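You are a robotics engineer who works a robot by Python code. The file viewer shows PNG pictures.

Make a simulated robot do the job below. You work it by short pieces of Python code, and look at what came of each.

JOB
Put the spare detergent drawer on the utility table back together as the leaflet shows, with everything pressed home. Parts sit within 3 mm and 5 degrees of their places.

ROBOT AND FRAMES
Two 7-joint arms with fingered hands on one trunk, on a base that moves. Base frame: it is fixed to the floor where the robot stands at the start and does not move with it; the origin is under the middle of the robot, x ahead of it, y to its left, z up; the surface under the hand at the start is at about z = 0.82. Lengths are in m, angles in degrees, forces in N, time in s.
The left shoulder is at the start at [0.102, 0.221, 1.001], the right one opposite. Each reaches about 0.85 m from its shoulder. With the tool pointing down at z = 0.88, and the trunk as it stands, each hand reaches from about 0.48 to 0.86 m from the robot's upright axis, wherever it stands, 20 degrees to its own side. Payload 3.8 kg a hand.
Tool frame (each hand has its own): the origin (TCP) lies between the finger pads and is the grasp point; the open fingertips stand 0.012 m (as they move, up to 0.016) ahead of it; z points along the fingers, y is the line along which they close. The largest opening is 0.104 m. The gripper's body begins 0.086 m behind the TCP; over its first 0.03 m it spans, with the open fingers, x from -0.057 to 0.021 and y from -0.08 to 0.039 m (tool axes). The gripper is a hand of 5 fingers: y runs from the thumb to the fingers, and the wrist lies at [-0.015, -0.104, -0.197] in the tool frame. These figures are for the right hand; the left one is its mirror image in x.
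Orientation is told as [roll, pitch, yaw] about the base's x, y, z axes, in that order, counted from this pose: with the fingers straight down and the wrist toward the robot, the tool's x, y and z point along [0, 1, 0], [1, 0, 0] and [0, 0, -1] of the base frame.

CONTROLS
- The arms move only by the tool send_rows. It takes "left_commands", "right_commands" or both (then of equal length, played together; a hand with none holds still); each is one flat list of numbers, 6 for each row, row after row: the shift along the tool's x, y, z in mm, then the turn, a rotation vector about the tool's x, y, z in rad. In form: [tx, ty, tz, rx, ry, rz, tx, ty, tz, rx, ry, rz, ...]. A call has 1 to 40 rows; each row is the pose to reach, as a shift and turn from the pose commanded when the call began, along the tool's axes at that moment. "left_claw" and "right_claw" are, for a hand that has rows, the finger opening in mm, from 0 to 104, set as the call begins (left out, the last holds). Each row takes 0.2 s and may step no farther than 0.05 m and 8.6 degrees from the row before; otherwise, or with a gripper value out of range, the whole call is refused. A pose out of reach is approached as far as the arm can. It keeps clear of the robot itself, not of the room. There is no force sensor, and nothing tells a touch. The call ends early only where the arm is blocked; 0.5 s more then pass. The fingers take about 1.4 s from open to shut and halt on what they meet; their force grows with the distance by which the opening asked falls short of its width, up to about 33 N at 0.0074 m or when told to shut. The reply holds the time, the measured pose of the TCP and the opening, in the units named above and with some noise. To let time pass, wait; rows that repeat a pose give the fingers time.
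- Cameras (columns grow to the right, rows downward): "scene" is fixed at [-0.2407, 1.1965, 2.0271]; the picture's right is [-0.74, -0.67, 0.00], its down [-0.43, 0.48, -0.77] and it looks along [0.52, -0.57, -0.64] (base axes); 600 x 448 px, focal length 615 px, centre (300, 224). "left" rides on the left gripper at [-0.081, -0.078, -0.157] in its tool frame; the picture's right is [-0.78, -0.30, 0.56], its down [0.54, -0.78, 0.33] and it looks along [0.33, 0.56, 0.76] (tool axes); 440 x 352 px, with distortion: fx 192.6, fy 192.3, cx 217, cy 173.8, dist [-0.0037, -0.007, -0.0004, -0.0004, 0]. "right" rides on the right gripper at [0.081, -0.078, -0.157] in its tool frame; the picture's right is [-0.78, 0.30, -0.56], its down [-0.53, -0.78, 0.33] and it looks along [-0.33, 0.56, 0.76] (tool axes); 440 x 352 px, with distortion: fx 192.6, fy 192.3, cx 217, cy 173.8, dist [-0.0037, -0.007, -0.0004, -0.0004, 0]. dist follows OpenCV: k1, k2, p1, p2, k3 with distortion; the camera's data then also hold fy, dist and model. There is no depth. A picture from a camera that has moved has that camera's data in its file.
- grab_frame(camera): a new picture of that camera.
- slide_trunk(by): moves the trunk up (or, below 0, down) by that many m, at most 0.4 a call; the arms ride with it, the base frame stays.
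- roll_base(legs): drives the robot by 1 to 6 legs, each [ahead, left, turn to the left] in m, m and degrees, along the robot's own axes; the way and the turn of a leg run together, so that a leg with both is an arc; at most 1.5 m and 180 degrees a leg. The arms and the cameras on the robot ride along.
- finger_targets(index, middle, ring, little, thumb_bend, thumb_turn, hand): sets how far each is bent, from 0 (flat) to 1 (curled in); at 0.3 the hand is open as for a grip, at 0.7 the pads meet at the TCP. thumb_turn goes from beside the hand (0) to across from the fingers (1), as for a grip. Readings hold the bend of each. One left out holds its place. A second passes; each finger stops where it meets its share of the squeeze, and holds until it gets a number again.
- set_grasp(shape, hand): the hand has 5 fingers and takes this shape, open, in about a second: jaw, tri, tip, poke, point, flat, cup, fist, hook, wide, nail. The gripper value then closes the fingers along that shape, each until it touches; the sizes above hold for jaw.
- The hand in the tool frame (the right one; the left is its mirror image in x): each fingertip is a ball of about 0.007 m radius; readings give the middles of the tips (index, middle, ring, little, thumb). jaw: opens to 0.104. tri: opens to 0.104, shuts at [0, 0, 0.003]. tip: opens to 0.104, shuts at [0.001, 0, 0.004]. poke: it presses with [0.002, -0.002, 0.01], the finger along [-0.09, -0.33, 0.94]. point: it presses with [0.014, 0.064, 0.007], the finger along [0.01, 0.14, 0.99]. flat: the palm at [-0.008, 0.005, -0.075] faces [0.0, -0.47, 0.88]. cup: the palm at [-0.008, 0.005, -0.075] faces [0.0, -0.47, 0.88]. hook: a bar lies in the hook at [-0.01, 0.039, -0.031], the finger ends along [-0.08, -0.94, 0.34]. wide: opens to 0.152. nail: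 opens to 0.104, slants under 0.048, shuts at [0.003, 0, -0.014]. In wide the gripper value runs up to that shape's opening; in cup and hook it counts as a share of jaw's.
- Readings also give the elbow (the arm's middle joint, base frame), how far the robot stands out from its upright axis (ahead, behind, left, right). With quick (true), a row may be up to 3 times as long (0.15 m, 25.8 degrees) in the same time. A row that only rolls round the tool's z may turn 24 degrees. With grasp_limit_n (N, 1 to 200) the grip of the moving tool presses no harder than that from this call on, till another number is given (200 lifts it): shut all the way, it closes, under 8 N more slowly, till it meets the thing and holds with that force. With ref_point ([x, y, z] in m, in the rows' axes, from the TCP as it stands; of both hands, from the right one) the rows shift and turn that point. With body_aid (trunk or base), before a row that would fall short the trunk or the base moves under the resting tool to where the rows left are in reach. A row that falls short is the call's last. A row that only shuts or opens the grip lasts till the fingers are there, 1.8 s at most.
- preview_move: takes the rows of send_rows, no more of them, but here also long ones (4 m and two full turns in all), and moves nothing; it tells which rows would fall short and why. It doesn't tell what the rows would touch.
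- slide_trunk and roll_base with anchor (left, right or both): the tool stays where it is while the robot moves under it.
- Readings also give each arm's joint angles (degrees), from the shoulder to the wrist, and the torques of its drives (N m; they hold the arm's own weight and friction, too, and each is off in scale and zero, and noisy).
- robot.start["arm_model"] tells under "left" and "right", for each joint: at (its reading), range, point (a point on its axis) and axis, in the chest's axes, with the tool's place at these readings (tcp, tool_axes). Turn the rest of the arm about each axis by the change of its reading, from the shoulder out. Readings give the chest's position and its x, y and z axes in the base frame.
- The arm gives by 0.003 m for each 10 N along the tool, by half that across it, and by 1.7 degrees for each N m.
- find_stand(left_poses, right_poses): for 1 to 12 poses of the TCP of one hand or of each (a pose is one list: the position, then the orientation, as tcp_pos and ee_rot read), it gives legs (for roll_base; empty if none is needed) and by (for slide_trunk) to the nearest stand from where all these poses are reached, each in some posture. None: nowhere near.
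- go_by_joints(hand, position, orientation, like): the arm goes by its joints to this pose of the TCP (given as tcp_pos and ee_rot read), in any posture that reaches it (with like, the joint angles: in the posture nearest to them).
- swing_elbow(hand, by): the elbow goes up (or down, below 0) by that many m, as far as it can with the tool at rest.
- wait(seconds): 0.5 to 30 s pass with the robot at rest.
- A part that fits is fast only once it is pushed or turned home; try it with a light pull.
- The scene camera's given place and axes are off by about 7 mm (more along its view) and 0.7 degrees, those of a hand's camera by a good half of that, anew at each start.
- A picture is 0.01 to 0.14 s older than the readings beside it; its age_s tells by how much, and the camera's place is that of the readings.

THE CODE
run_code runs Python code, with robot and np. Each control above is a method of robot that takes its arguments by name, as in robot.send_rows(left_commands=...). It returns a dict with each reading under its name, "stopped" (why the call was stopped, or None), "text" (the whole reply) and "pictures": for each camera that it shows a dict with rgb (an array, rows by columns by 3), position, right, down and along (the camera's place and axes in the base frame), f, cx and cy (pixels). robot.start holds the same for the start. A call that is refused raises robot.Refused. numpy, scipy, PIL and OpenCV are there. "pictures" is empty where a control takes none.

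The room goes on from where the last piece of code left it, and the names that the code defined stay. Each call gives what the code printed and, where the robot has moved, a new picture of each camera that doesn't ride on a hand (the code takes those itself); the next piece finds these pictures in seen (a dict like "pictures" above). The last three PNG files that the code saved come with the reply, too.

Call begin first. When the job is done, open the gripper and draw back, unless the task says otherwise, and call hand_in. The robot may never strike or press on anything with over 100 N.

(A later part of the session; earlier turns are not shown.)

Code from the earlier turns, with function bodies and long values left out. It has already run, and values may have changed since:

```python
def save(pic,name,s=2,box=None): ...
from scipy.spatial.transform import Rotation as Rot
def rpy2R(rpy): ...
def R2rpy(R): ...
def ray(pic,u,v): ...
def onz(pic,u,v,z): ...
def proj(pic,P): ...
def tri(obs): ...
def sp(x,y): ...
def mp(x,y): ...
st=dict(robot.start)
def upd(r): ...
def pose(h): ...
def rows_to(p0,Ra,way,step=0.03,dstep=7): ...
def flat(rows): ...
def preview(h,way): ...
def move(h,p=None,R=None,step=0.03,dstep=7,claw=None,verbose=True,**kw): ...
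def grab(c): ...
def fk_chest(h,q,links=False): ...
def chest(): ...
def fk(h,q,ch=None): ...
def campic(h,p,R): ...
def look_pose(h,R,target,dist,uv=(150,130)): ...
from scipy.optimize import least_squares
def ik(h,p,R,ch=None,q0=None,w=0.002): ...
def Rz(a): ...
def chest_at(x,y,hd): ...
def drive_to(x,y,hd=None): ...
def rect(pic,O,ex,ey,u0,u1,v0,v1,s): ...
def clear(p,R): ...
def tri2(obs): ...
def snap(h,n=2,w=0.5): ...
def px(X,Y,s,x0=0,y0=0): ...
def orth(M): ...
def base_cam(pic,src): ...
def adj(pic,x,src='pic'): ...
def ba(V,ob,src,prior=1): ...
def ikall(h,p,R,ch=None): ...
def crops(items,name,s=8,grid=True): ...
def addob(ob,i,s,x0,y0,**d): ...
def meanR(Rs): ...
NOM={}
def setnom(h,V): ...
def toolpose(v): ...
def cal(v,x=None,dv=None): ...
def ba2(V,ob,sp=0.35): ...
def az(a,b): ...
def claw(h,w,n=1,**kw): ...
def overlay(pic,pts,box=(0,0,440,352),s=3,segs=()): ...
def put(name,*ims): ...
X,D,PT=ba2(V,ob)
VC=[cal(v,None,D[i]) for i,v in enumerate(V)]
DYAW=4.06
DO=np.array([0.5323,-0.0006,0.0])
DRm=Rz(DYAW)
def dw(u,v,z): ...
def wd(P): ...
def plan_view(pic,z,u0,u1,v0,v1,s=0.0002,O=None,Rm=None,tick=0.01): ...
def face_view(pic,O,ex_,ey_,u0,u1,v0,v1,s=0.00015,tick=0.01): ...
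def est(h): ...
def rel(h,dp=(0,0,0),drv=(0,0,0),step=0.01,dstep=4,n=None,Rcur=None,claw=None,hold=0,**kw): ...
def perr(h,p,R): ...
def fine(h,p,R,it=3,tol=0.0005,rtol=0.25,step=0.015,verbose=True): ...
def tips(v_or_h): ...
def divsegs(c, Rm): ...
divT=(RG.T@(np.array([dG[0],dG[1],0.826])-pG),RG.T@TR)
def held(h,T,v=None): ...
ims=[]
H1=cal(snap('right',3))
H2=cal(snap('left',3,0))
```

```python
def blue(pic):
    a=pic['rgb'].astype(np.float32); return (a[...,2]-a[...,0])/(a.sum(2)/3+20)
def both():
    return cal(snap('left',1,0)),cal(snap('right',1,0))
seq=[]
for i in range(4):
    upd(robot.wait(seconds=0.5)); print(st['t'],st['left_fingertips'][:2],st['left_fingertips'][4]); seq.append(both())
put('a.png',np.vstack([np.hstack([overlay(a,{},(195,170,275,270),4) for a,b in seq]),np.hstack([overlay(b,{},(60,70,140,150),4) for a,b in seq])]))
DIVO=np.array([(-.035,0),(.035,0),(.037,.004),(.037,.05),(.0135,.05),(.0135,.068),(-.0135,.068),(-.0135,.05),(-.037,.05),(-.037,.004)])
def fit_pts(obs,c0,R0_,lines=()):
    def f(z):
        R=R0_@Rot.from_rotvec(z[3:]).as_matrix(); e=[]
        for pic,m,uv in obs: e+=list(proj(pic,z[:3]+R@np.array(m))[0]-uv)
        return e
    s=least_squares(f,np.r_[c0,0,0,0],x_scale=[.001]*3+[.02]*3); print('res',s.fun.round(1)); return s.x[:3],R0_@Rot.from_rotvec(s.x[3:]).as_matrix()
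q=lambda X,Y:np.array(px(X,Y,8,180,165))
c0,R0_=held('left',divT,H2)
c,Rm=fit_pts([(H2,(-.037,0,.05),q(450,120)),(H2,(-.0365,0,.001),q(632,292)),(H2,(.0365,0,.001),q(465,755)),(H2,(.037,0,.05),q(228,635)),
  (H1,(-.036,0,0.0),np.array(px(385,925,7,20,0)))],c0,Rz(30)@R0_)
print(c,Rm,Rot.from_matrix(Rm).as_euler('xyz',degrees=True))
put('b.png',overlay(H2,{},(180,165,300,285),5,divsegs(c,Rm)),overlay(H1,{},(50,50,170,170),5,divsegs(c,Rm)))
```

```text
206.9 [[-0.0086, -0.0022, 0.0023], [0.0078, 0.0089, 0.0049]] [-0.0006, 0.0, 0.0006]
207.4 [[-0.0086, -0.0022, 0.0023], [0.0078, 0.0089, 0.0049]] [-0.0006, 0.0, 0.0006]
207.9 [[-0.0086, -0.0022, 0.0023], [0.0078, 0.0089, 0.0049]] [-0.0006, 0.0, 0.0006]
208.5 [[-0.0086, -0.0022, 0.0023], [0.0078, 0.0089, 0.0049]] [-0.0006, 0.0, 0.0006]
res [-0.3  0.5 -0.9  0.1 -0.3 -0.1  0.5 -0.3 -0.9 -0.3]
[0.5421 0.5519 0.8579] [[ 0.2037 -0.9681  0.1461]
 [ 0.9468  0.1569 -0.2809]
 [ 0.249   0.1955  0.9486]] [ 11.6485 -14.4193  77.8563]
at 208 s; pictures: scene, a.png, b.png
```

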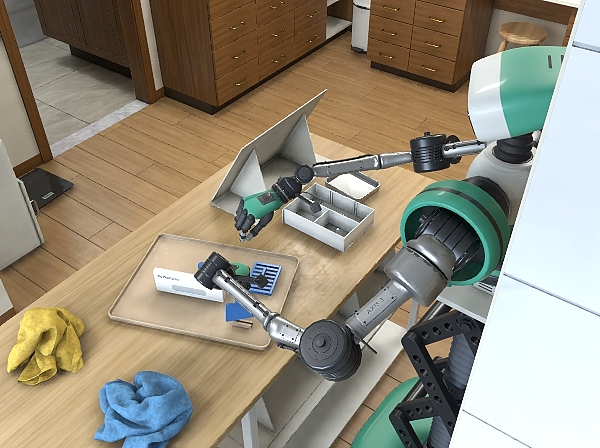

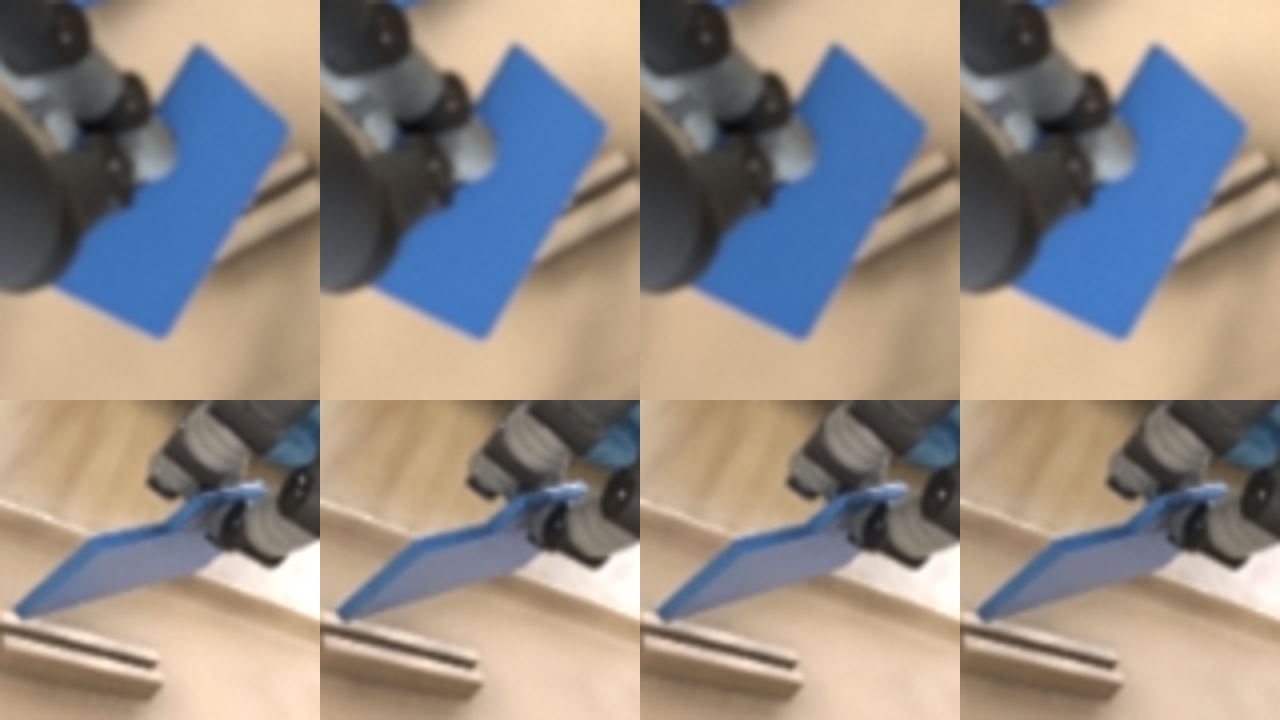

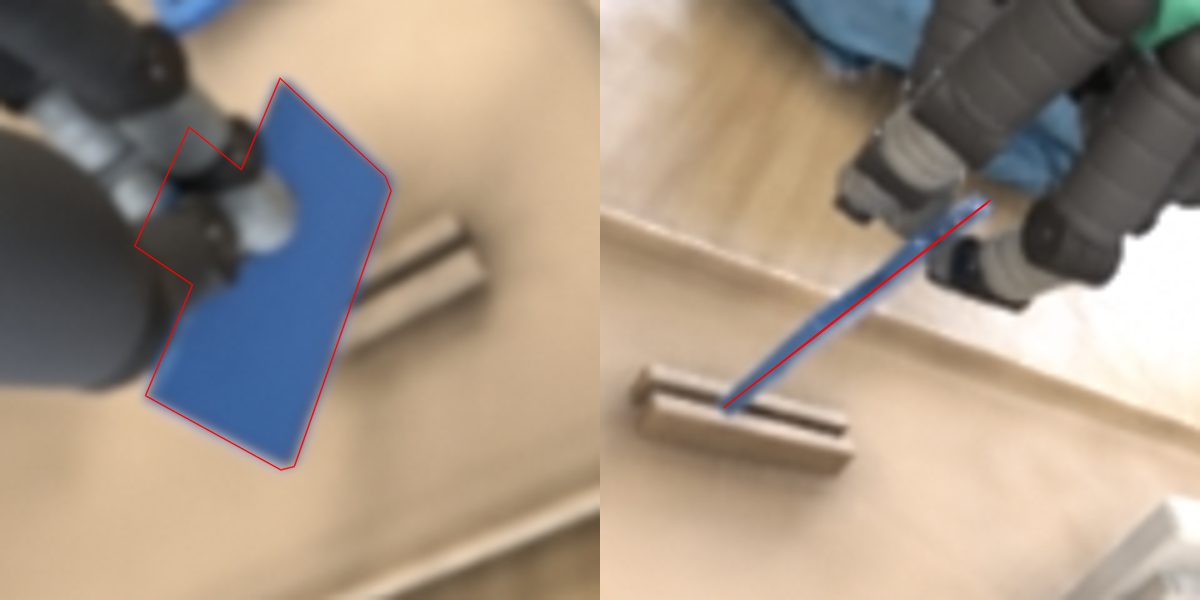

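```python
p_,R_=H2['tp']
for t_ in ([-0.0086,-0.0022,0.0023],[0.0122,0.0088,0.0039],[0.0014,0.0001,0.0004]): print('in plate',Rm.T@(p_+R_@np.array(t_)-c))
upd(robot.send_rows(left_commands=[0.0]*6,grasp_limit_n=9))
seq=[]
for i in range(8):
    upd(robot.wait(seconds=0.5)); print(st['t'],st['left_fingertips'][:2],st['left_fingertips'][4],st['left_opening']); seq.append(both())
put('a.png',np.vstack([np.hstack([overlay(a,{},(195,170,275,270),2) for a,b in seq]),np.hstack([overlay(b,{},(60,70,140,150),2) for a,b in seq])]))
```

```text
in plate [-0.0021  0.0161  0.0551]
in plate [ 0.0023 -0.007   0.0571]
in plate [0.0029 0.0072 0.0577]
209.6 [[-0.0083, -0.0016, 0.0026], [0.0089, 0.0083, 0.0051]] [0.0014, -0.0009, 0.0007] 0.0001
210.1 [[-0.0078, 0.0003, 0.0032], [0.0089, 0.0083, 0.0051]] [0.0014, -0.0009, 0.0007] 0.0001
210.6 [[-0.0078, 0.0003, 0.0032], [0.0089, 0.0083, 0.0051]] [0.0014, -0.0009, 0.0007] 0.0001
211.1 [[-0.0078, 0.0003, 0.0032], [0.0089, 0.0083, 0.0051]] [0.0014, -0.0009, 0.0007] 0.0001
211.6 [[-0.0078, 0.0003, 0.0032], [0.0083, 0.0089, 0.0046]] [0.0018, -0.0013, 0.0013] 0.0001
212.1 [[-0.0078, 0.0003, 0.0032], [0.0083, 0.0089, 0.0046]] [0.0022, -0.0028, 0.0016] 0.0001
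212.6 [[-0.0078, 0.0003, 0.0032], [0.0083, 0.0089, 0.0046]] [0.0023, -0.001, 0.0009] 0.0001
213.1 [[-0.0078, -0.0007, 0.003], [0.0083, 0.0089, 0.0046]] [0.0024, -0.0025, 0.001] 0.0001
at 213 s; pictures: scene, a.png
```

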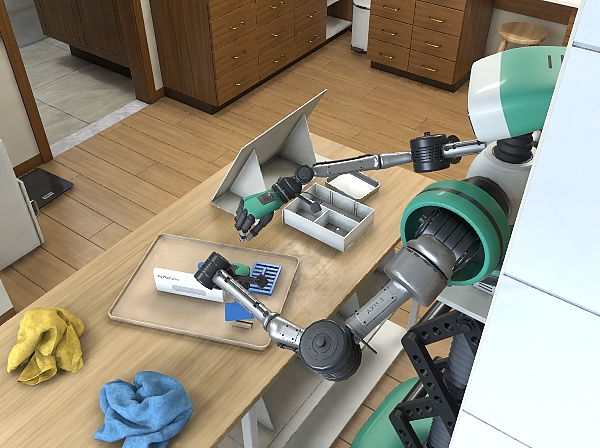

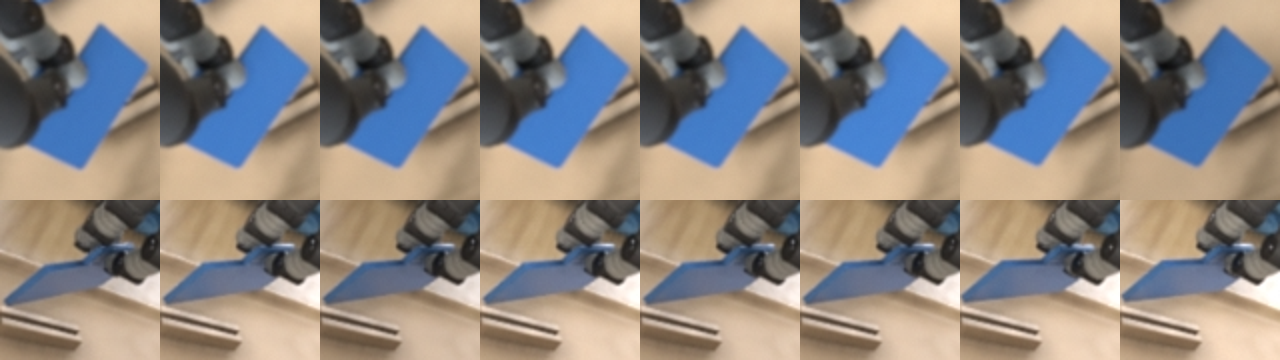

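```python
from scipy.ndimage import map_coordinates
from scipy.spatial import ConvexHull
def chroma(pic):
    a=pic['rgb'].astype(np.float32); return a[...,2]-a[...,0]
def edge_meas(pic,VX,c,Rm,rng,skip=None,ds=2.0,minc=35):
    """VX: vertices of a convex body (model frame). returns model points, normals, measured image points"""
    ch=pic.get('ch'); 
    if ch is None: ch=pic['ch']=chroma(pic)
    uv=proj(pic,c+VX@Rm.T); hv=ConvexHull(uv).vertices; cen=uv[hv].mean(0); out=[]
    s=np.arange(-rng,rng+.01,0.25)
    for a,b in zip(hv,np.roll(hv,-1)):
        d=uv[b]-uv[a];Ln=np.linalg.norm(d)
        if Ln<2.5: continue
        n=np.array([d[1],-d[0]])/Ln
        if n@(uv[a]-cen)<0:n=-n
        m=max(1,int(Ln/ds))
        for t in (np.arange(m)+.5)/m:
            M=VX[a]+(VX[b]-VX[a])*t
            if skip and skip(M): continue
            q0=proj(pic,c+Rm@M)[0]; Q=q0+s[:,None]*n
            if Q.min()<0 or Q[:,0].max()>438 or Q[:,1].max()>350: continue
            pr=map_coordinates(ch,[Q[:,1],Q[:,0]],order=1)
            g=pr[:-8]-pr[8:]; k=int(np.argmax(g*np.exp(-(s[4:-4]/rng)**2*0.3)))+4
            w=10 if pic['hand']=='left' else 7
            hi=pr[max(0,k-w):k+1].max(); lo=pr[k:k+w+1].min()
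            if hi<25 or hi-lo<minc: continue
            mid=(hi+lo)/2; seg=pr[max(0,k-w):k+w+1]; idx=np.where((seg[:-1]>=mid)&(seg[1:]<mid))[0]
            if not len(idx): continue
            j=idx[np.argmin(abs(idx+max(0,k-w)-k))]; so=s[max(0,k-w)+j]+0.25*(seg[j]-mid)/(seg[j]-seg[j+1])
            out.append((M,n,q0+so*n))
    return out
def fit_sil(pics,VX,c,Rm,skip=None,rngs=(12,8,5,4,4),prior=None,verbose=True,bias={'left':0,'right':0}):
    for rng in rngs:
        ms=[edge_meas(p,VX,c,Rm,rng,skip) for p in pics]
        ms=[(p,np.array([x[0] for x in m]),np.array([x[1] for x in m]),np.array([x[2] for x in m])) for p,m in zip(pics,ms) if m]
        def f(z):
            R=Rot.from_rotvec(z[3:]).as_matrix()@Rm; cc=c+z[:3]
            e=[((proj(p,cc+M@R.T)-Q)*N).sum(1)+bias[p['hand']] for p,M,N,Q in ms]
            e.append(z[:3]/0.02);e.append(z[3:]/0.5)
            if prior: e.append(prior(cc,R))
            return np.concatenate(e)
        s=least_squares(f,np.zeros(6),x_scale=[.001]*3+[.02]*3,loss='cauchy',f_scale=max(0.4,rng/8))
        c=c+s.x[:3];Rm=Rot.from_rotvec(s.x[3:]).as_matrix()@Rm
    n=sum(len(m[1]) for m in ms); r=np.abs(s.fun[:n])
    if verbose: print('fit',c,Rot.from_matrix(Rm).as_euler('xyz',degrees=True).round(1),'n',[len(m[1]) for m in ms],'med',np.median(r).round(2),'inl',(r<0.7).mean().round(2))
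    return c,Rm
DIVV=np.array([(a,t,b) for a,b in [(-.035,0),(.035,0),(.037,.004),(.037,.05),(-.037,.05),(-.037,.004)] for t in(-.0015,.0015)])
divskip=lambda M: M[2]>0.0495 and abs(M[0])<0.02
def pinch_prior(v,a=1,b=4):
    p,R=v['tp']; t=np.array(st['left_fingertips']); m=p+R@(t[a]+t[b])/2
    return lambda c,Rm: np.array([(Rm.T@(m-c))[1]/0.0007])
c1,R1=c,Rz(-18)@Rm
for a,b in seq:
    c1,R1=fit_sil([a,b],DIVV,c1,R1,divskip,prior=pinch_prior(a))
put('b.png',overlay(a,{},(180,165,300,285),5,divsegs(c1,R1)),overlay(b,{},(50,50,170,170),5,divsegs(c1,R1)))
```

```text
fit [0.5368 0.5505 0.858 ] [11.9 -9.8 64.7] n [73, 32] med 0.58 inl 0.52
fit [0.5392 0.5511 0.8565] [15.1 -6.9 56.4] n [75, 35] med 0.18 inl 0.93
fit [0.5392 0.5511 0.8564] [15.1 -6.8 56.3] n [74, 32] med 0.16 inl 0.93
fit [0.5392 0.5512 0.8566] [15.1 -7.1 56.5] n [74, 37] med 0.19 inl 0.94
fit [0.5395 0.5512 0.8566] [15.  -7.2 56. ] n [73, 35] med 0.17 inl 0.94
fit [0.5392 0.5509 0.8564] [14.9 -6.7 56.1] n [75, 37] med 0.19 inl 0.93
fit [0.5387 0.5504 0.8563] [15.3 -5.8 54.6] n [73, 42] med 0.17 inl 0.94
fit [0.5387 0.551  0.8567] [15.7 -6.3 54.6] n [69, 44] med 0.17 inl 0.97
at 213 s; pictures: b.png
```

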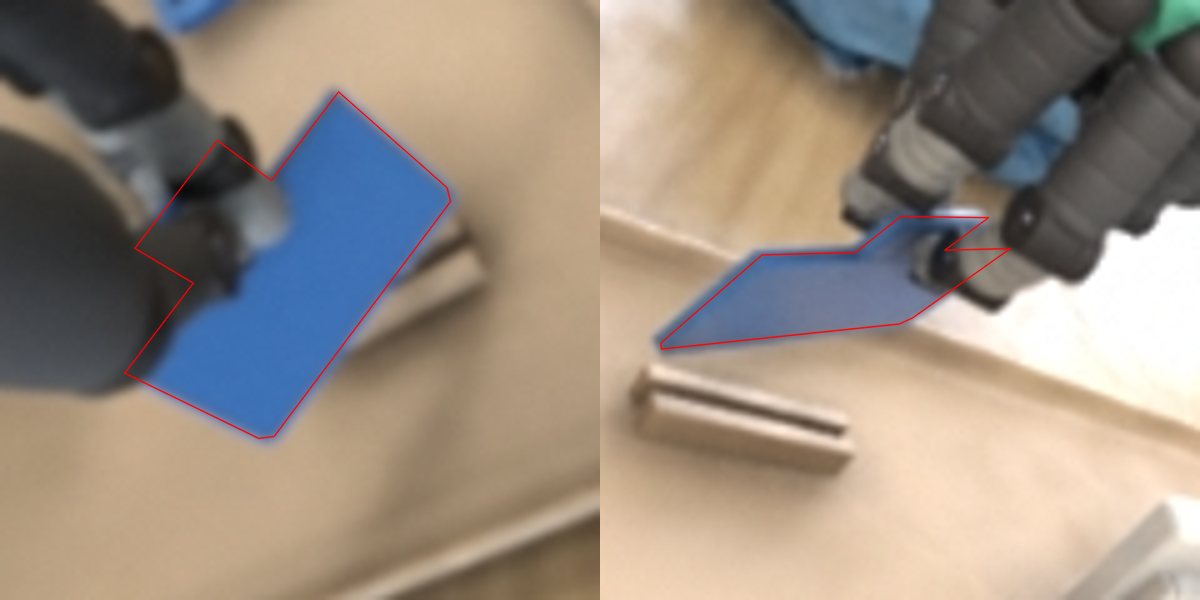

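```python
def inhand(v,c,Rm): p,R=v['tp']; return (R.T@(c-p),R.T@Rm)
divT=inhand(a,c1,R1)
def tool_for(T,c,Rm): R=Rm@T[1].T; return c-R@T[0],R
slot=dw(0.0645,0.0407,0.876); Rs=Rz(DYAW+90)
pT,RT=tool_for(divT,slot+[0,0,0.03],Rs); print(pT,R2rpy(RT),ik('left',pT,RT),campic('left',pT,RT)['position'])
Ro=rpy2R([0,-25,85]); po=look_pose('right',Ro,slot+[0,0,0.01],0.26,(120,130)); print(po,campic('right',po,Ro)['position'],ik('right',po,Ro))
p0,R0_=pose('left')
print(preview('left',[(p0+[0,0,0.05],R0_),(np.array([0.57,0.3,pT[2]]),RT),(pT,RT)]))
print(preview('right',[(np.array([0.62,0.15,1.02]),rpy2R([0,-10,75])),(np.array([0.66,-0.08,1.02]),Ro),(po,Ro)]))
```

```text
[0.588  0.0434 0.9659] [  1.8691 -16.7215 -24.0083] (array([ 54.,   9., -78.,  94.,   8., -66.,  59.]), 0.0, 32.0) [0.4442 0.0132 1.0912]
[ 0.7087 -0.0419  0.9198] [ 0.6161 -0.1714  1.0291] (array([  64.,   21.,  -24.,   11.,   93.,  -88., -109.]), 0.0135, 9.0)
left hand would fall short: row 5, 6, 7 (row 5: the arm would meet the other arm; short by 0.057 m and 0.0 degrees; the last pose is in reach with the trunk moved by 0.05 m; with body_aid the robot looks for a place from which the rows are in reach)
left fingertips at the last pose, as now bent (base frame): [[0.584, 0.036, 0.964], [0.601, 0.046, 0.965], [0.576, 0.073, 1.03], [0.578, 0.085, 1.035], [0.587, 0.046, 0.966]]
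right hand would fall short: row 8 (row 8: the arm is stretched; short by 0.033 m and 0.0 degrees; the last pose is in reach with the trunk moved by -0.15 m; with body_aid the robot looks for a place from which the rows are in reach)
right fingertips at the last pose, as now bent (base frame): [[0.708, -0.031, 0.921], [0.715, -0.065, 0.962], [0.73, -0.073, 0.968], [0.742, -0.078, 0.974], [0.707, -0.049, 0.914]]
at 213 s; pictures: scene
```

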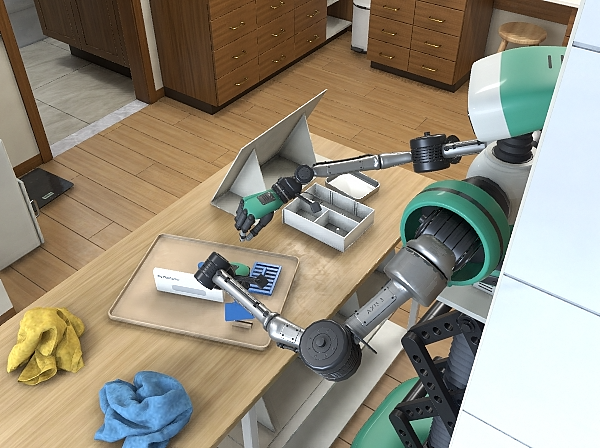

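```python
for rpy,uv in [([0,-25,65],(120,130)),([-10,-20,70],(130,130)),([-10,-25,65],(130,140)),([-15,-20,75],(140,130))]:
    Ro=rpy2R(rpy); po=look_pose('right',Ro,slot+[0,0,0.01],0.25,uv); print(rpy,po,campic('right',po,Ro)['position'],ik('right',po,Ro))
Ro=rpy2R([-10,-20,70]); po=look_pose('right',Ro,slot+[0,0,0.01],0.25,(130,130))
way=[(np.array([0.62,0.15,1.02]),rpy2R([0,-10,75])),(np.array([0.66,-0.06,1.02]),Ro),(po,Ro)]
t=preview('right',way);print(t)
if 'every row' in t:
    for w in way: move('right',*w)
    print(st['left_fingertips'])
    p0,R0_=pose('left')
    print(preview('left',[(p0+[0,0,0.05],R0_),(np.array([0.57,0.3,pT[2]]),RT),(pT,RT)]))
```

```text
[0, -25, 65] [ 0.6742 -0.0679  0.9143] [ 0.5429 -0.1579  1.0236] (array([ 32.,  34., -12.,  60.,  97., -71., -81.]), 0.0, 44.0)
[-10, -20, 70] [ 0.663  -0.0619  0.9334] [ 0.5209 -0.1394  1.0388] (array([ 25.,  40., -14.,  76.,  93., -65., -78.]), 0.0, 50.0)
[-10, -25, 65] [ 0.6478 -0.0633  0.9341] [ 0.4958 -0.136   1.0285] (array([ 16.,  37.,  -4.,  83.,  92., -62., -76.]), 0.0, 53.0)
[-15, -20, 75] [ 0.6565 -0.0584  0.9349] [ 0.5112 -0.1416  1.031 ] (array([ 22.,  40., -12.,  79.,  93., -64., -83.]), 0.0, 51.0)
every row is in reach
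right fingertips at the last pose, as now bent (base frame): [[0.665, -0.052, 0.934], [0.656, -0.08, 0.978], [0.667, -0.091, 0.987], [0.676, -0.099, 0.995], [0.66, -0.069, 0.928]]
right at [0.6176 0.1492 1.0225] [ -0.4 -10.   75.5] err mm [-2.4 -0.8  2.5] deg 0.58 open 0.0035
right at [ 0.6599 -0.0596  1.0177] [ -9.8 -19.9  69.8] err mm [-0.1  0.4 -2.3] deg 0.25 open 0.0035
right at [ 0.6639 -0.0623  0.9343] [ -9.8 -19.9  69.8] err mm [ 0.9316 -0.3693  0.8659] deg 0.25 open 0.0035
[[-0.0078, -0.0007, 0.003], [0.0083, 0.0089, 0.0046], [0.0249, -0.0041, -0.0662], [0.0371, -0.005, -0.0715], [0.0024, -0.0025, 0.001]]
every row is in reach
left fingertips at the last pose, as now bent (base frame): [[0.584, 0.036, 0.964], [0.601, 0.046, 0.965], [0.576, 0.074, 1.03], [0.578, 0.085, 1.035], [0.587, 0.046, 0.966]]
at 220 s; pictures: scene
```

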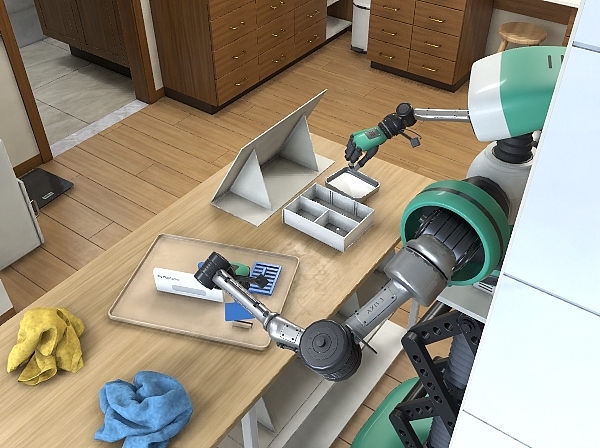

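```python
p0,R0_=pose('left')
move('left',p0+[0,0,0.04],R0_,step=0.012)
move('left',[0.57,0.3,pT[2]],RT,step=0.02,dstep=4)
print(st['left_fingertips'])
move('left',pT,RT,step=0.02)
def drawer_segs():
    z=0.876;S=[]
    def L(a,b): S.append((dw(*a),dw(*b)))
    L((0,0,z),(0.216,0,z));L((0,.16,z),(0.216,.16,z));L((0,0,z),(0,.16,z));L((.2195,-.005,z),(.2195,.165,z))
    L((0.003,.08,z),(0.216,.08,z));L((.1095,.08,z),(.1095,.157,z))
    for u in(0.060,0.069):
        L((u,.003,z),(u,.008,z));L((u,.0735,z),(u,.0785,z))
    return S
def track_div(show=True,box=None):
    global divT
    upd(robot.wait(seconds=0.5)); a,b=both(); c,Rm=held('left',divT,a)
    c,Rm=fit_sil([a,b],DIVV,c,Rm,divskip,prior=pinch_prior(a)); divT=inhand(a,c,Rm)
    e=Rot.from_matrix(Rz(DYAW+90).T@Rm).as_rotvec()
    print('bottom centre in drawer',(wd(c)-[0.0645,0.0407,0.876])*1000,'rot(width,thick,up) deg',np.degrees(e),'corners',[((wd(c+Rm@[s_*.035,0,0])-[0.0645,0.0407,0.876])*1000).round(1) for s_ in(-1,1)],st['left_fingertips'][1],st['left_fingertips'][4])
    if show:
        for nm,v in(('a.png',a),('b.png',b)):
            u,w=proj(v,slot+[0,0,0.015])[0].astype(int); bx=(max(u-65,0),max(w-60,0),u+65,w+60)
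            put(nm,overlay(v,{},bx,7,divsegs(c,Rm)+drawer_segs()))
    return a,b,c,Rm
a,b,c,Rm=track_div()
```

```text
left at [0.5413 0.5374 0.9549] [ -0.2   0.  -62.2] err mm [-1.5 -1.5 -0.1] deg 0.41 open 0.0001
left at [0.5695 0.3001 0.9662] [  2.1 -16.9 -24.3] err mm [-0.5   0.1   0.26] deg 0.36 open 0.0001
[[-0.0072, -0.0017, 0.0032], [0.0081, 0.0087, 0.0054], [0.0249, -0.0041, -0.0662], [0.0371, -0.005, -0.0715], [0.0024, -0.0025, 0.001]]
left at [0.5886 0.0445 0.9647] [  1.8 -16.6 -23.6] err mm [ 0.6241  1.1246 -1.24  ] deg 0.41 open 0.0001
fit [0.596  0.0475 0.9041] [ 0.9 -1.5 95.7] n [65, 60] med 0.18 inl 1.0
bottom centre in drawer [ 2.4107  2.77   28.1218] rot(width,thick,up) deg [ 0.9308 -1.5195  1.6023] corners [array([  3.4, -32.2,  27.2]), array([ 1.4, 37.7, 29.1])] [0.0081, 0.0087, 0.0054] [0.0024, -0.0025, 0.001]
at 228 s; pictures: scene, a.png, b.png
```

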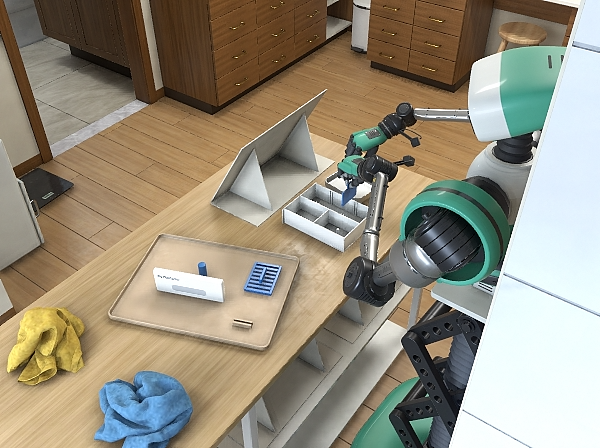

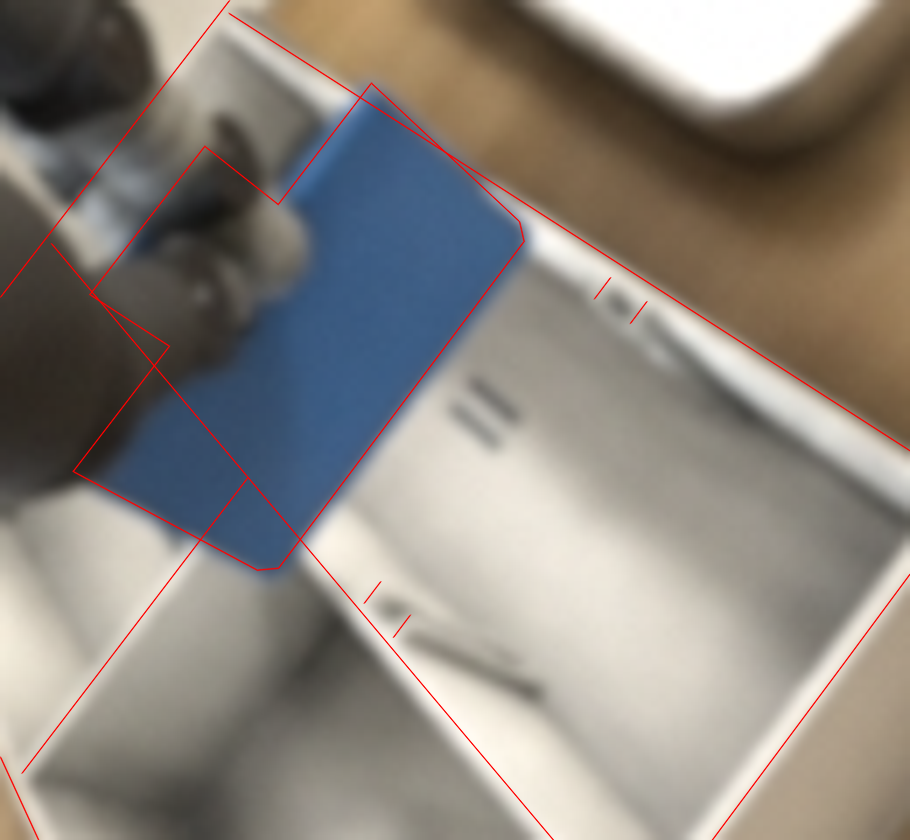

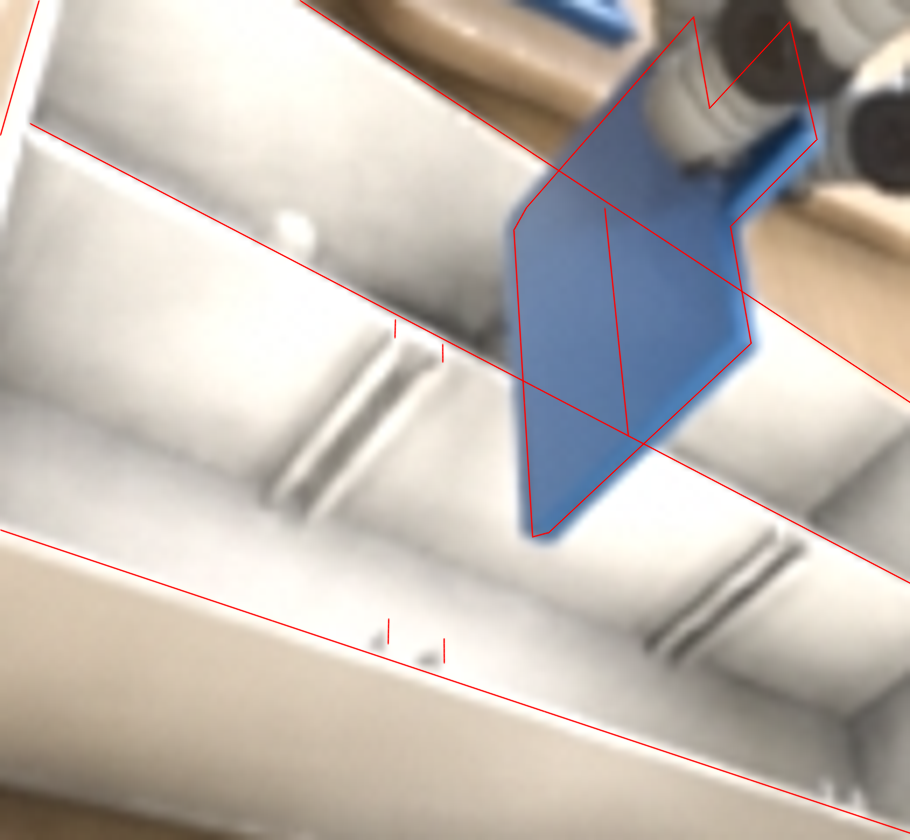

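```python
def box_meas(pic,VX,c,Rm,rng=4,ds=3.0):
    ch=chroma(pic)/(pic['rgb'].astype(np.float32).mean(2)+15)*150
    uv=proj(pic,c+VX@Rm.T); hv=ConvexHull(uv).vertices; cen=uv[hv].mean(0); out=[]
    s=np.arange(-rng-2,rng+2.01,0.25); lin=chroma(pic)
    for a,b in zip(hv,np.roll(hv,-1)):
        d=uv[b]-uv[a];Ln=np.linalg.norm(d)
        if Ln<5: continue
        n=np.array([d[1],-d[0]])/Ln
        if n@(uv[a]-cen)<0:n=-n
        m=max(1,int(min(Ln,600)/ds)); T=(np.arange(m)+.5)/m
        Ms=VX[a]+(VX[b]-VX[a])*T[:,None]; Q0=proj(pic,c+Ms@Rm.T)
        for M,q0 in zip(Ms,Q0):
            Q=q0+s[:,None]*n
            if Q.min()<0 or Q[:,0].max()>438 or Q[:,1].max()>350: continue
            pr=map_coordinates(ch,[Q[:,1],Q[:,0]],order=1); br=map_coordinates(pic['rgb'][...,1].astype(np.float32),[Q[:,1],Q[:,0]],order=1)
            hi=pr[:6].mean(); lo=pr[-6:].mean()
            if not(-32<hi<15) or lo>-45 or br[:6].mean()<110: continue
            mid=(hi+lo)/2; idx=np.where((pr[:-1]>=mid)&(pr[1:]<mid))[0]
            if len(idx)!=1: continue
            j=idx[0]; so=s[j]+0.25*(pr[j]-mid)/(pr[j]-pr[j+1]); out.append((M,n,q0+so*n,so,(a,b)))
    return out
DRV=np.array([(u,v,z) for u in(0,0.216) for v in(0,0.16) for z in(0.822,0.876)])
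for i,v in list(enumerate(VC))+[('a',a),('b',b)]:
    ms=box_meas(v,DRV,DO,DRm); d={}
    for m in ms: d.setdefault(tuple(sorted(map(int,m[4]))),[]).append(m[3])
    print(i,v['hand'],{k:(len(x),round(float(np.median(x)),2)) for k,x in d.items()})
print(list(enumerate(DRV.tolist())))
```

```text
0 right {(1, 3): (44, 1.44), (3, 7): (52, 0.63), (5, 7): (31, 1.89), (1, 5): (43, 0.49)}
1 right {(3, 7): (64, 0.34), (5, 7): (43, 2.86), (1, 5): (51, 0.39), (1, 3): (49, 0.8)}
2 right {(1, 5): (34, 0.45), (0, 1): (4, -2.17), (0, 2): (36, -0.88), (2, 3): (4, -1.01), (3, 7): (50, 0.29)}
3 right {(1, 5): (56, 0.46), (0, 1): (4, 0.6), (0, 2): (28, 0.81), (3, 7): (58, 0.25)}
4 right {(1, 3): (37, 0.54), (3, 7): (28, 0.31), (5, 7): (21, 2.02), (4, 5): (1, 3.94), (0, 4): (50, 0.48), (0, 1): (4, -0.08)}
5 right {}
6 right {}
7 right {}
8 left {(1, 5): (3, 1.32), (0, 2): (9, -0.97), (2, 6): (28, 1.13), (6, 7): (4, 2.31)}
9 left {(6, 7): (9, 3.98), (1, 2): (1, -2.6)}
10 left {(3, 7): (49, 1.29), (5, 7): (36, 2.31), (1, 5): (53, 0.09), (1, 3): (45, 1.45)}
11 left {(0, 2): (31, -2.82), (2, 6): (40, 1.32), (6, 7): (5, 3.48), (1, 5): (29, 0.18), (0, 1): (7, -1.64)}
a left {(3, 7): (36, 0.89), (1, 5): (24, 0.37), (0, 1): (1, -0.07)}
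b right {(5, 7): (5, 1.51), (4, 5): (5, 4.51), (0, 4): (42, 1.34), (0, 2): (4, -0.12), (3, 7): (26, 0.29)}
[(0, [0.0, 0.0, 0.822]), (1, [0.0, 0.0, 0.876]), (2, [0.0, 0.16, 0.822]), (3, [0.0, 0.16, 0.876]), (4, [0.216, 0.0, 0.822]), (5, [0.216, 0.0, 0.876]), (6, [0.216, 0.16, 0.822]), (7, [0.216, 0.16, 0.876])]
at 228 s; pictures: none, as the robot has not moved
```

```python
def srcs(v):
    c_,C_=NOM[v['hand']]; 
    print(v['hand'],'tcp-avg',(v['tcp'][0]-v['tp'][0])*1000,'fk-avg',(v['fk'][0]-v['tp'][0])*1000,'rot',np.degrees(Rot.from_matrix(v['tcp'][1]@v['tp'][1].T).as_rotvec()),np.degrees(Rot.from_matrix(orth(v['fk'][1])@v['tp'][1].T).as_rotvec()))
srcs(a);srcs(b)
put('a.png',overlay(b,{k:PT[k] for k in('RL','RR','post','mc','mr','cl','mf','I','II','g1','g2','g3','g4')},(0,0,260,230),5))
```

```text
left tcp-avg [-0.4573  0.0417 -0.8156] fk-avg [-0.4138 -0.1586 -0.4819] rot [-0.0336 -0.0825 -0.0001] [-0.0032  0.1025  0.0016]
right tcp-avg [ 0.2178 -0.1541  0.8166] fk-avg [-0.061   0.3605  0.0644] rot [ 0.0293 -0.0168 -0.0426] [-0.0405  0.0048 -0.0308]
at 228 s; pictures: a.png
```

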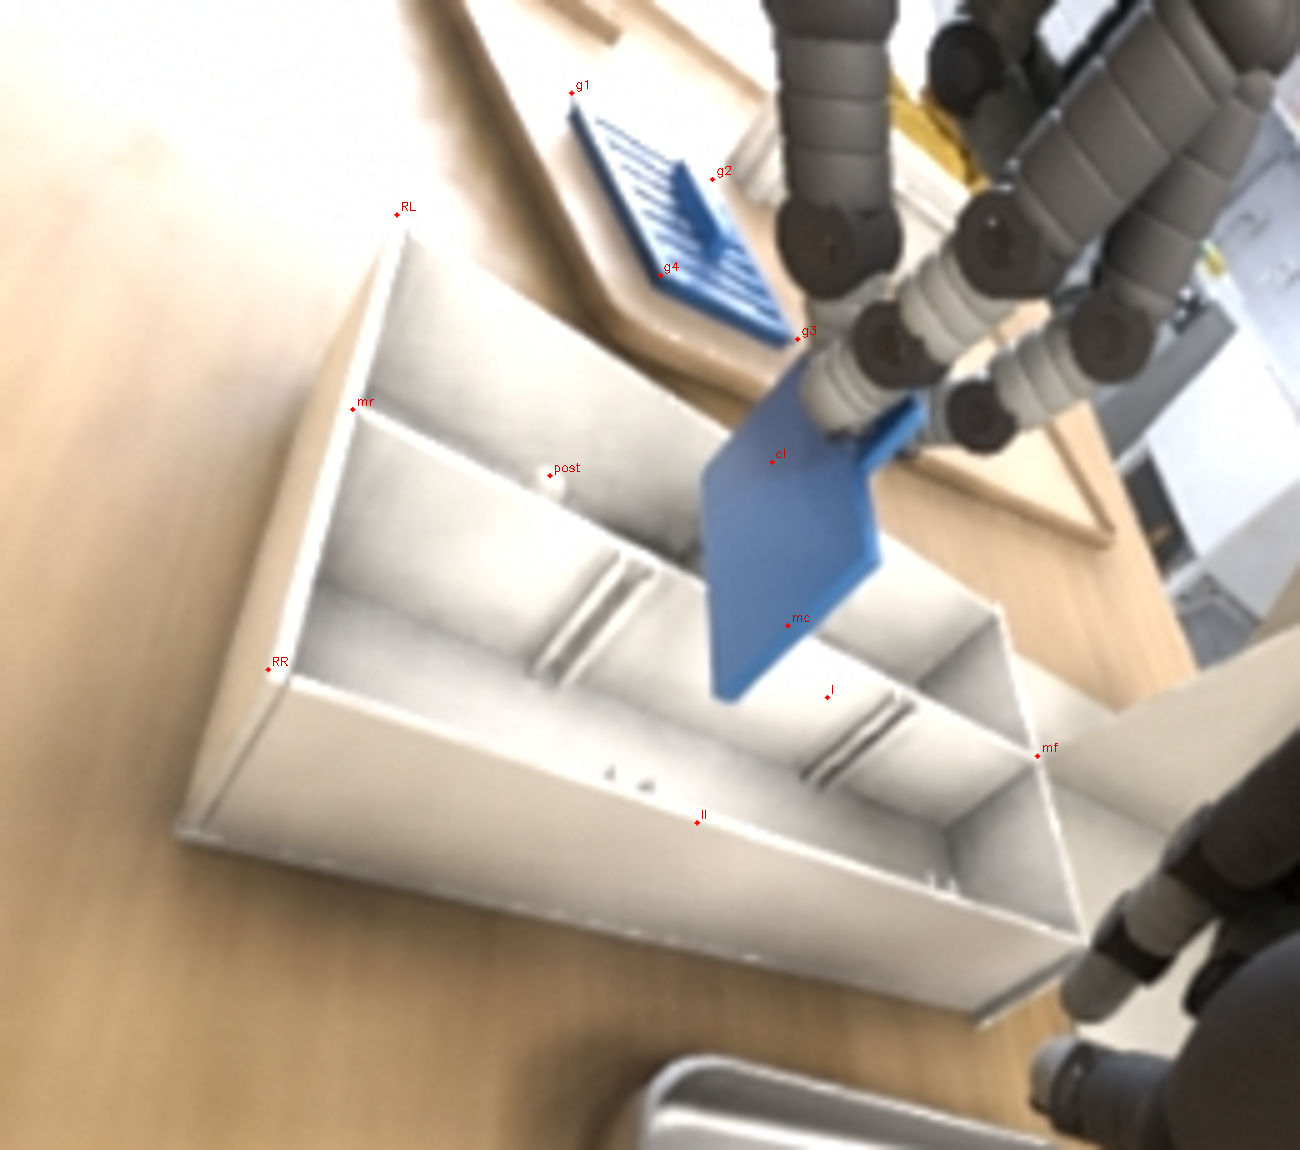

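```python
def servo_part(h,T,c_t,R_t,step=0.008,hold=1):
    p,R=est(h); pt,Rt=tool_for(T,c_t,R_t)
    return rel(h,pt-p,Rot.from_matrix(Rt@R.T).as_rotvec(),step=step,dstep=2,Rcur=R,hold=hold)
servo_part('left',divT,slot+[0,0,0.008],Rs)
a,b,c,Rm=track_div(False)
servo_part('left',divT,slot+[0,0,0.004],Rs)
a,b,c,Rm=track_div()
```

```text
fit [0.5944 0.0454 0.884 ] [-0.2 -0.5 93.9] n [65, 54] med 0.13 inl 1.0
bottom centre in drawer [0.6553 0.7602 8.0156] rot(width,thick,up) deg [-0.2469 -0.506  -0.1748] corners [array([  0.5, -34.2,   7.7]), array([ 0.8, 35.8,  8.3])] [0.0081, 0.0087, 0.0054] [0.0024, -0.0025, 0.001]
fit [0.5962 0.0451 0.8809] [-1.9 -0.2 97.2] n [65, 55] med 0.17 inl 1.0
bottom centre in drawer [2.439  0.4054 4.8875] rot(width,thick,up) deg [-1.8838 -0.2563  3.1658] corners [array([  4.4, -34.5,   4.8]), array([ 0.5, 35.4,  5. ])] [0.0103, 0.0089, 0.0049] [0.0024, -0.0025, 0.001]
at 230 s; pictures: scene, a.png, b.png
```

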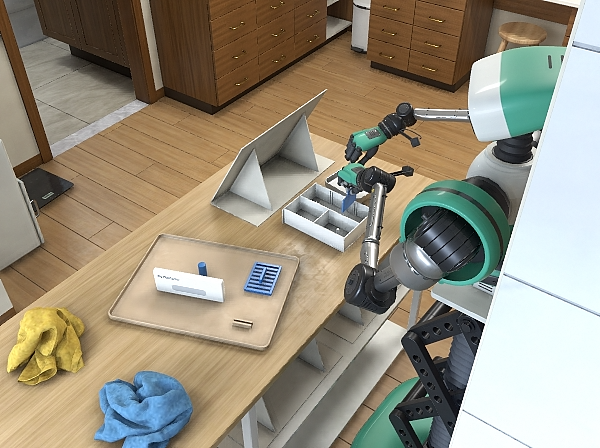

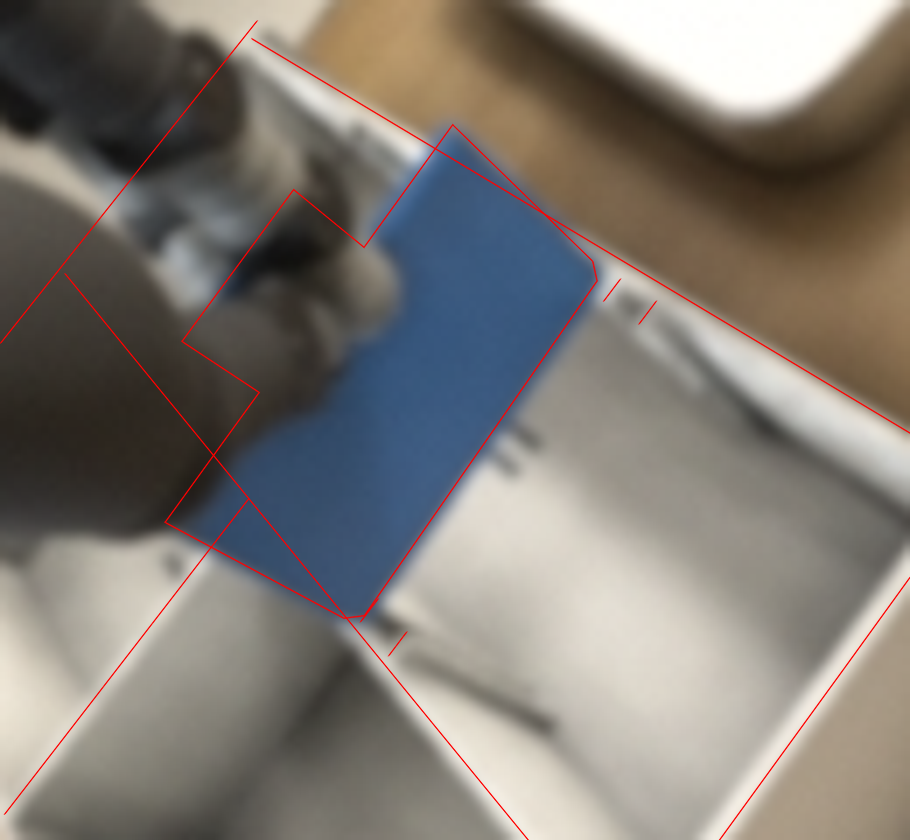

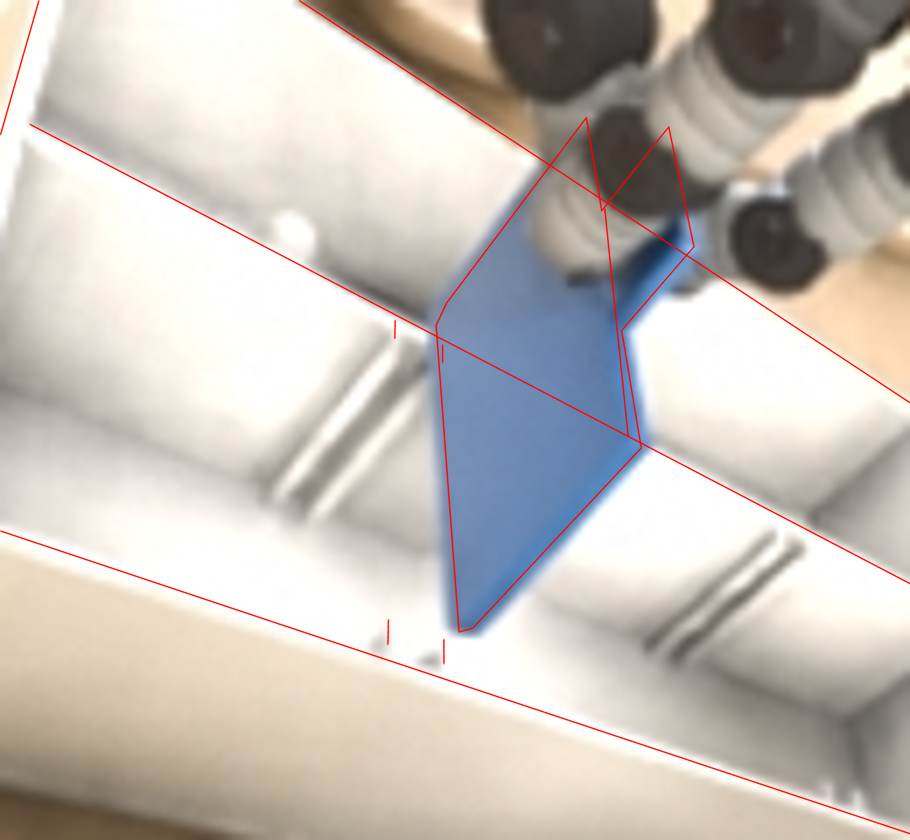

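```python
ok=False
for k in range(5):
    servo_part('left',divT,slot+[0,0,0.003],Rs)
    a,b,c,Rm=track_div(False)
    cs=np.array([(wd(c+Rm@[s_*.035,0,0])-[0.0645,0.0407+s_*0.035,0.876])*1000 for s_ in(-1,1)])
    if np.abs(cs[:,0]).max()<1.0 and np.abs(cs[:,1]).max()<1.0: ok=True;break
if ok:
    d=slot+[0,0,-0.009]-c; d[:2]*=0.5
    rel('left',d,step=0.004,hold=1)
a,b,c,Rm=track_div()
```

```text
fit [0.5935 0.0457 0.8782] [-0.3  0.1 94.2] n [65, 53] med 0.17 inl 0.98
bottom centre in drawer [-0.1755  1.1707  2.1539] rot(width,thick,up) deg [-0.2751  0.0532  0.1099] corners [array([ -0.1, -33.8,   2.2]), array([-0.2, 36.2,  2.1])] [0.0103, 0.0089, 0.0049] [0.0024, -0.0025, 0.001]
fit [0.5942 0.0432 0.8798] [-0.3  0.2 94.1] n [65, 54] med 0.16 inl 1.0
bottom centre in drawer [ 0.3519 -1.3808  3.8077] rot(width,thick,up) deg [-0.3183  0.2154  0.0408] corners [array([  0.4, -36.4,   3.9]), array([ 0.3, 33.6,  3.7])] [0.0103, 0.0089, 0.0049] [0.0024, -0.0025, 0.001]
fit [0.5926 0.0437 0.8791] [ 0.6 -0.1 93.9] n [65, 54] med 0.17 inl 1.0
bottom centre in drawer [-1.2048 -0.7761  3.0503] rot(width,thick,up) deg [ 0.6202 -0.1049 -0.1099] corners [array([ -1.3, -35.8,   3. ]), array([-1.1, 34.2,  3.1])] [0.0103, 0.0089, 0.0049] [0.0024, -0.0025, 0.001]
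fit [0.5948 0.0451 0.8782] [ 0.1 -0.2 93.8] n [64, 53] med 0.17 inl 0.98
bottom centre in drawer [1.0767 0.4996 2.1664] rot(width,thick,up) deg [ 0.1137 -0.1828 -0.2702] corners [array([  0.9, -34.5,   2.1]), array([ 1.2, 35.5,  2.3])] [0.0103, 0.0089, 0.0049] [0.0028, -0.0019, 0.0011]
fit [0.5929 0.0448 0.8788] [ 0.  -0.2 93.7] n [64, 53] med 0.17 inl 0.97
bottom centre in drawer [-0.8715  0.3086  2.7964] rot(width,thick,up) deg [ 0.034  -0.1618 -0.3456] corners [array([ -1.1, -34.7,   2.7]), array([-0.7, 35.3,  2.9])] [0.0103, 0.0089, 0.0049] [0.0028, -0.0019, 0.0011]
fit [0.593  0.0447 0.8787] [-0.1 -0.  93.8] n [65, 53] med 0.18 inl 0.97
bottom centre in drawer [-0.7621  0.222   2.7352] rot(width,thick,up) deg [-0.1424 -0.0364 -0.2416] corners [array([ -0.9, -34.8,   2.7]), array([-0.6, 35.2,  2.8])] [0.0103, 0.0089, 0.0049] [0.0028, -0.0019, 0.0011]
at 236 s; pictures: scene, a.png, b.png
```

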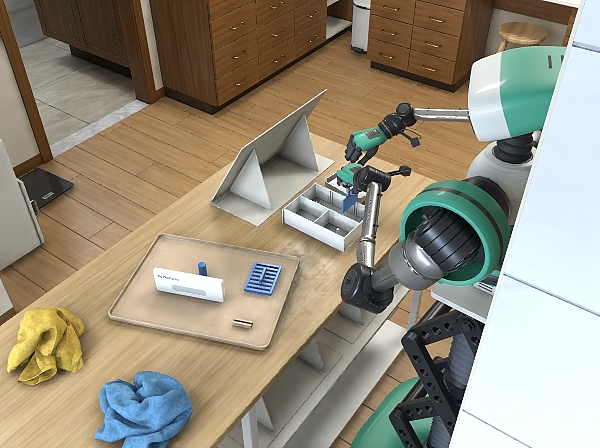

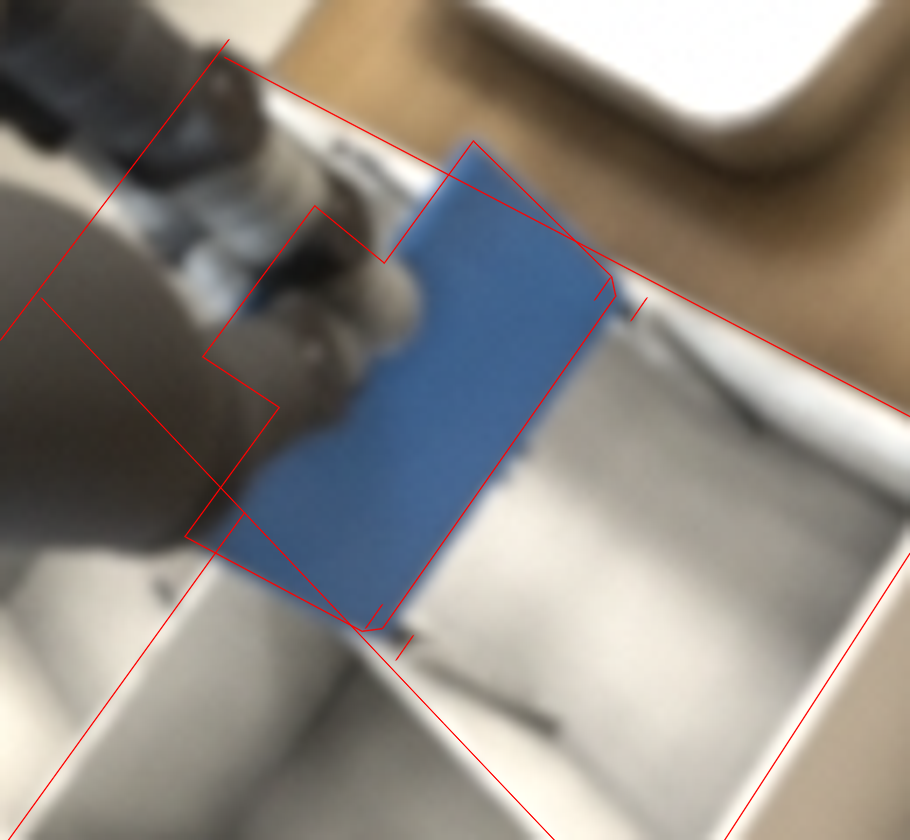

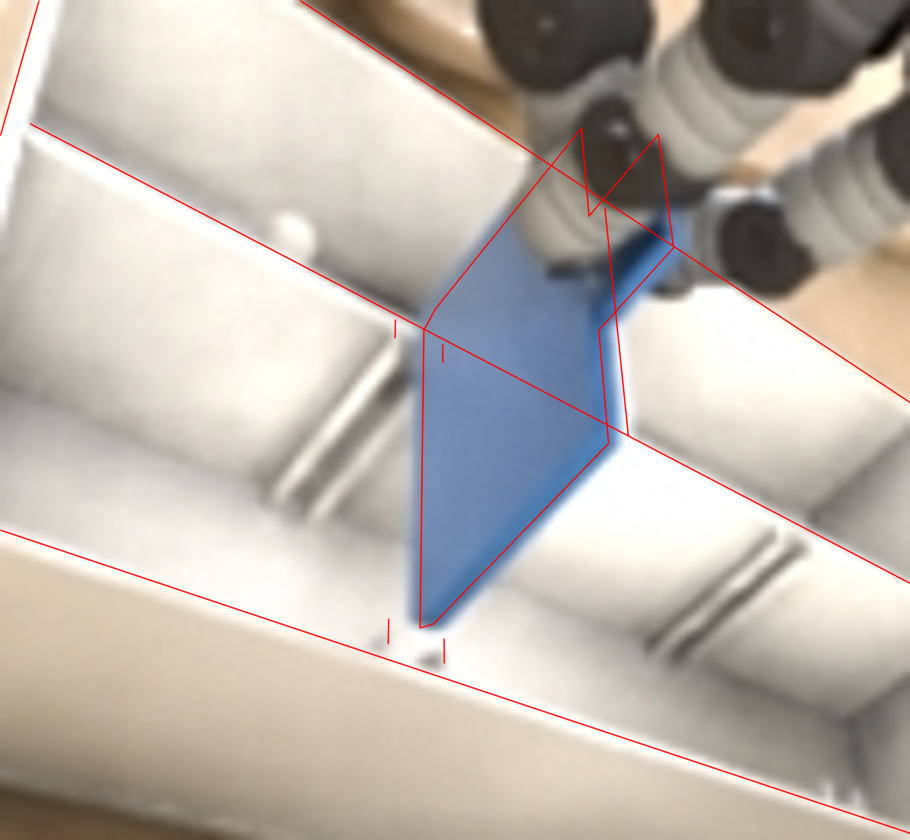

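```python
rel('left',[0.0002,0,-0.012],step=0.003,hold=1)
a,b,c,Rm=track_div()
```

```text
fit [0.5936 0.0376 0.8699] [-0.8  8.7 94. ] n [73, 53] med 0.16 inl 0.93
bottom centre in drawer [-0.6684 -6.9136 -6.1449] rot(width,thick,up) deg [-0.7844  8.6767 -0.0241] corners [array([ -0.7, -41.5,  -0.9]), array([ -0.6,  27.7, -11.4])] [0.0095, 0.0088, 0.0038] [0.0031, -0.0024, 0.0013]
at 238 s; pictures: scene, a.png, b.png
```

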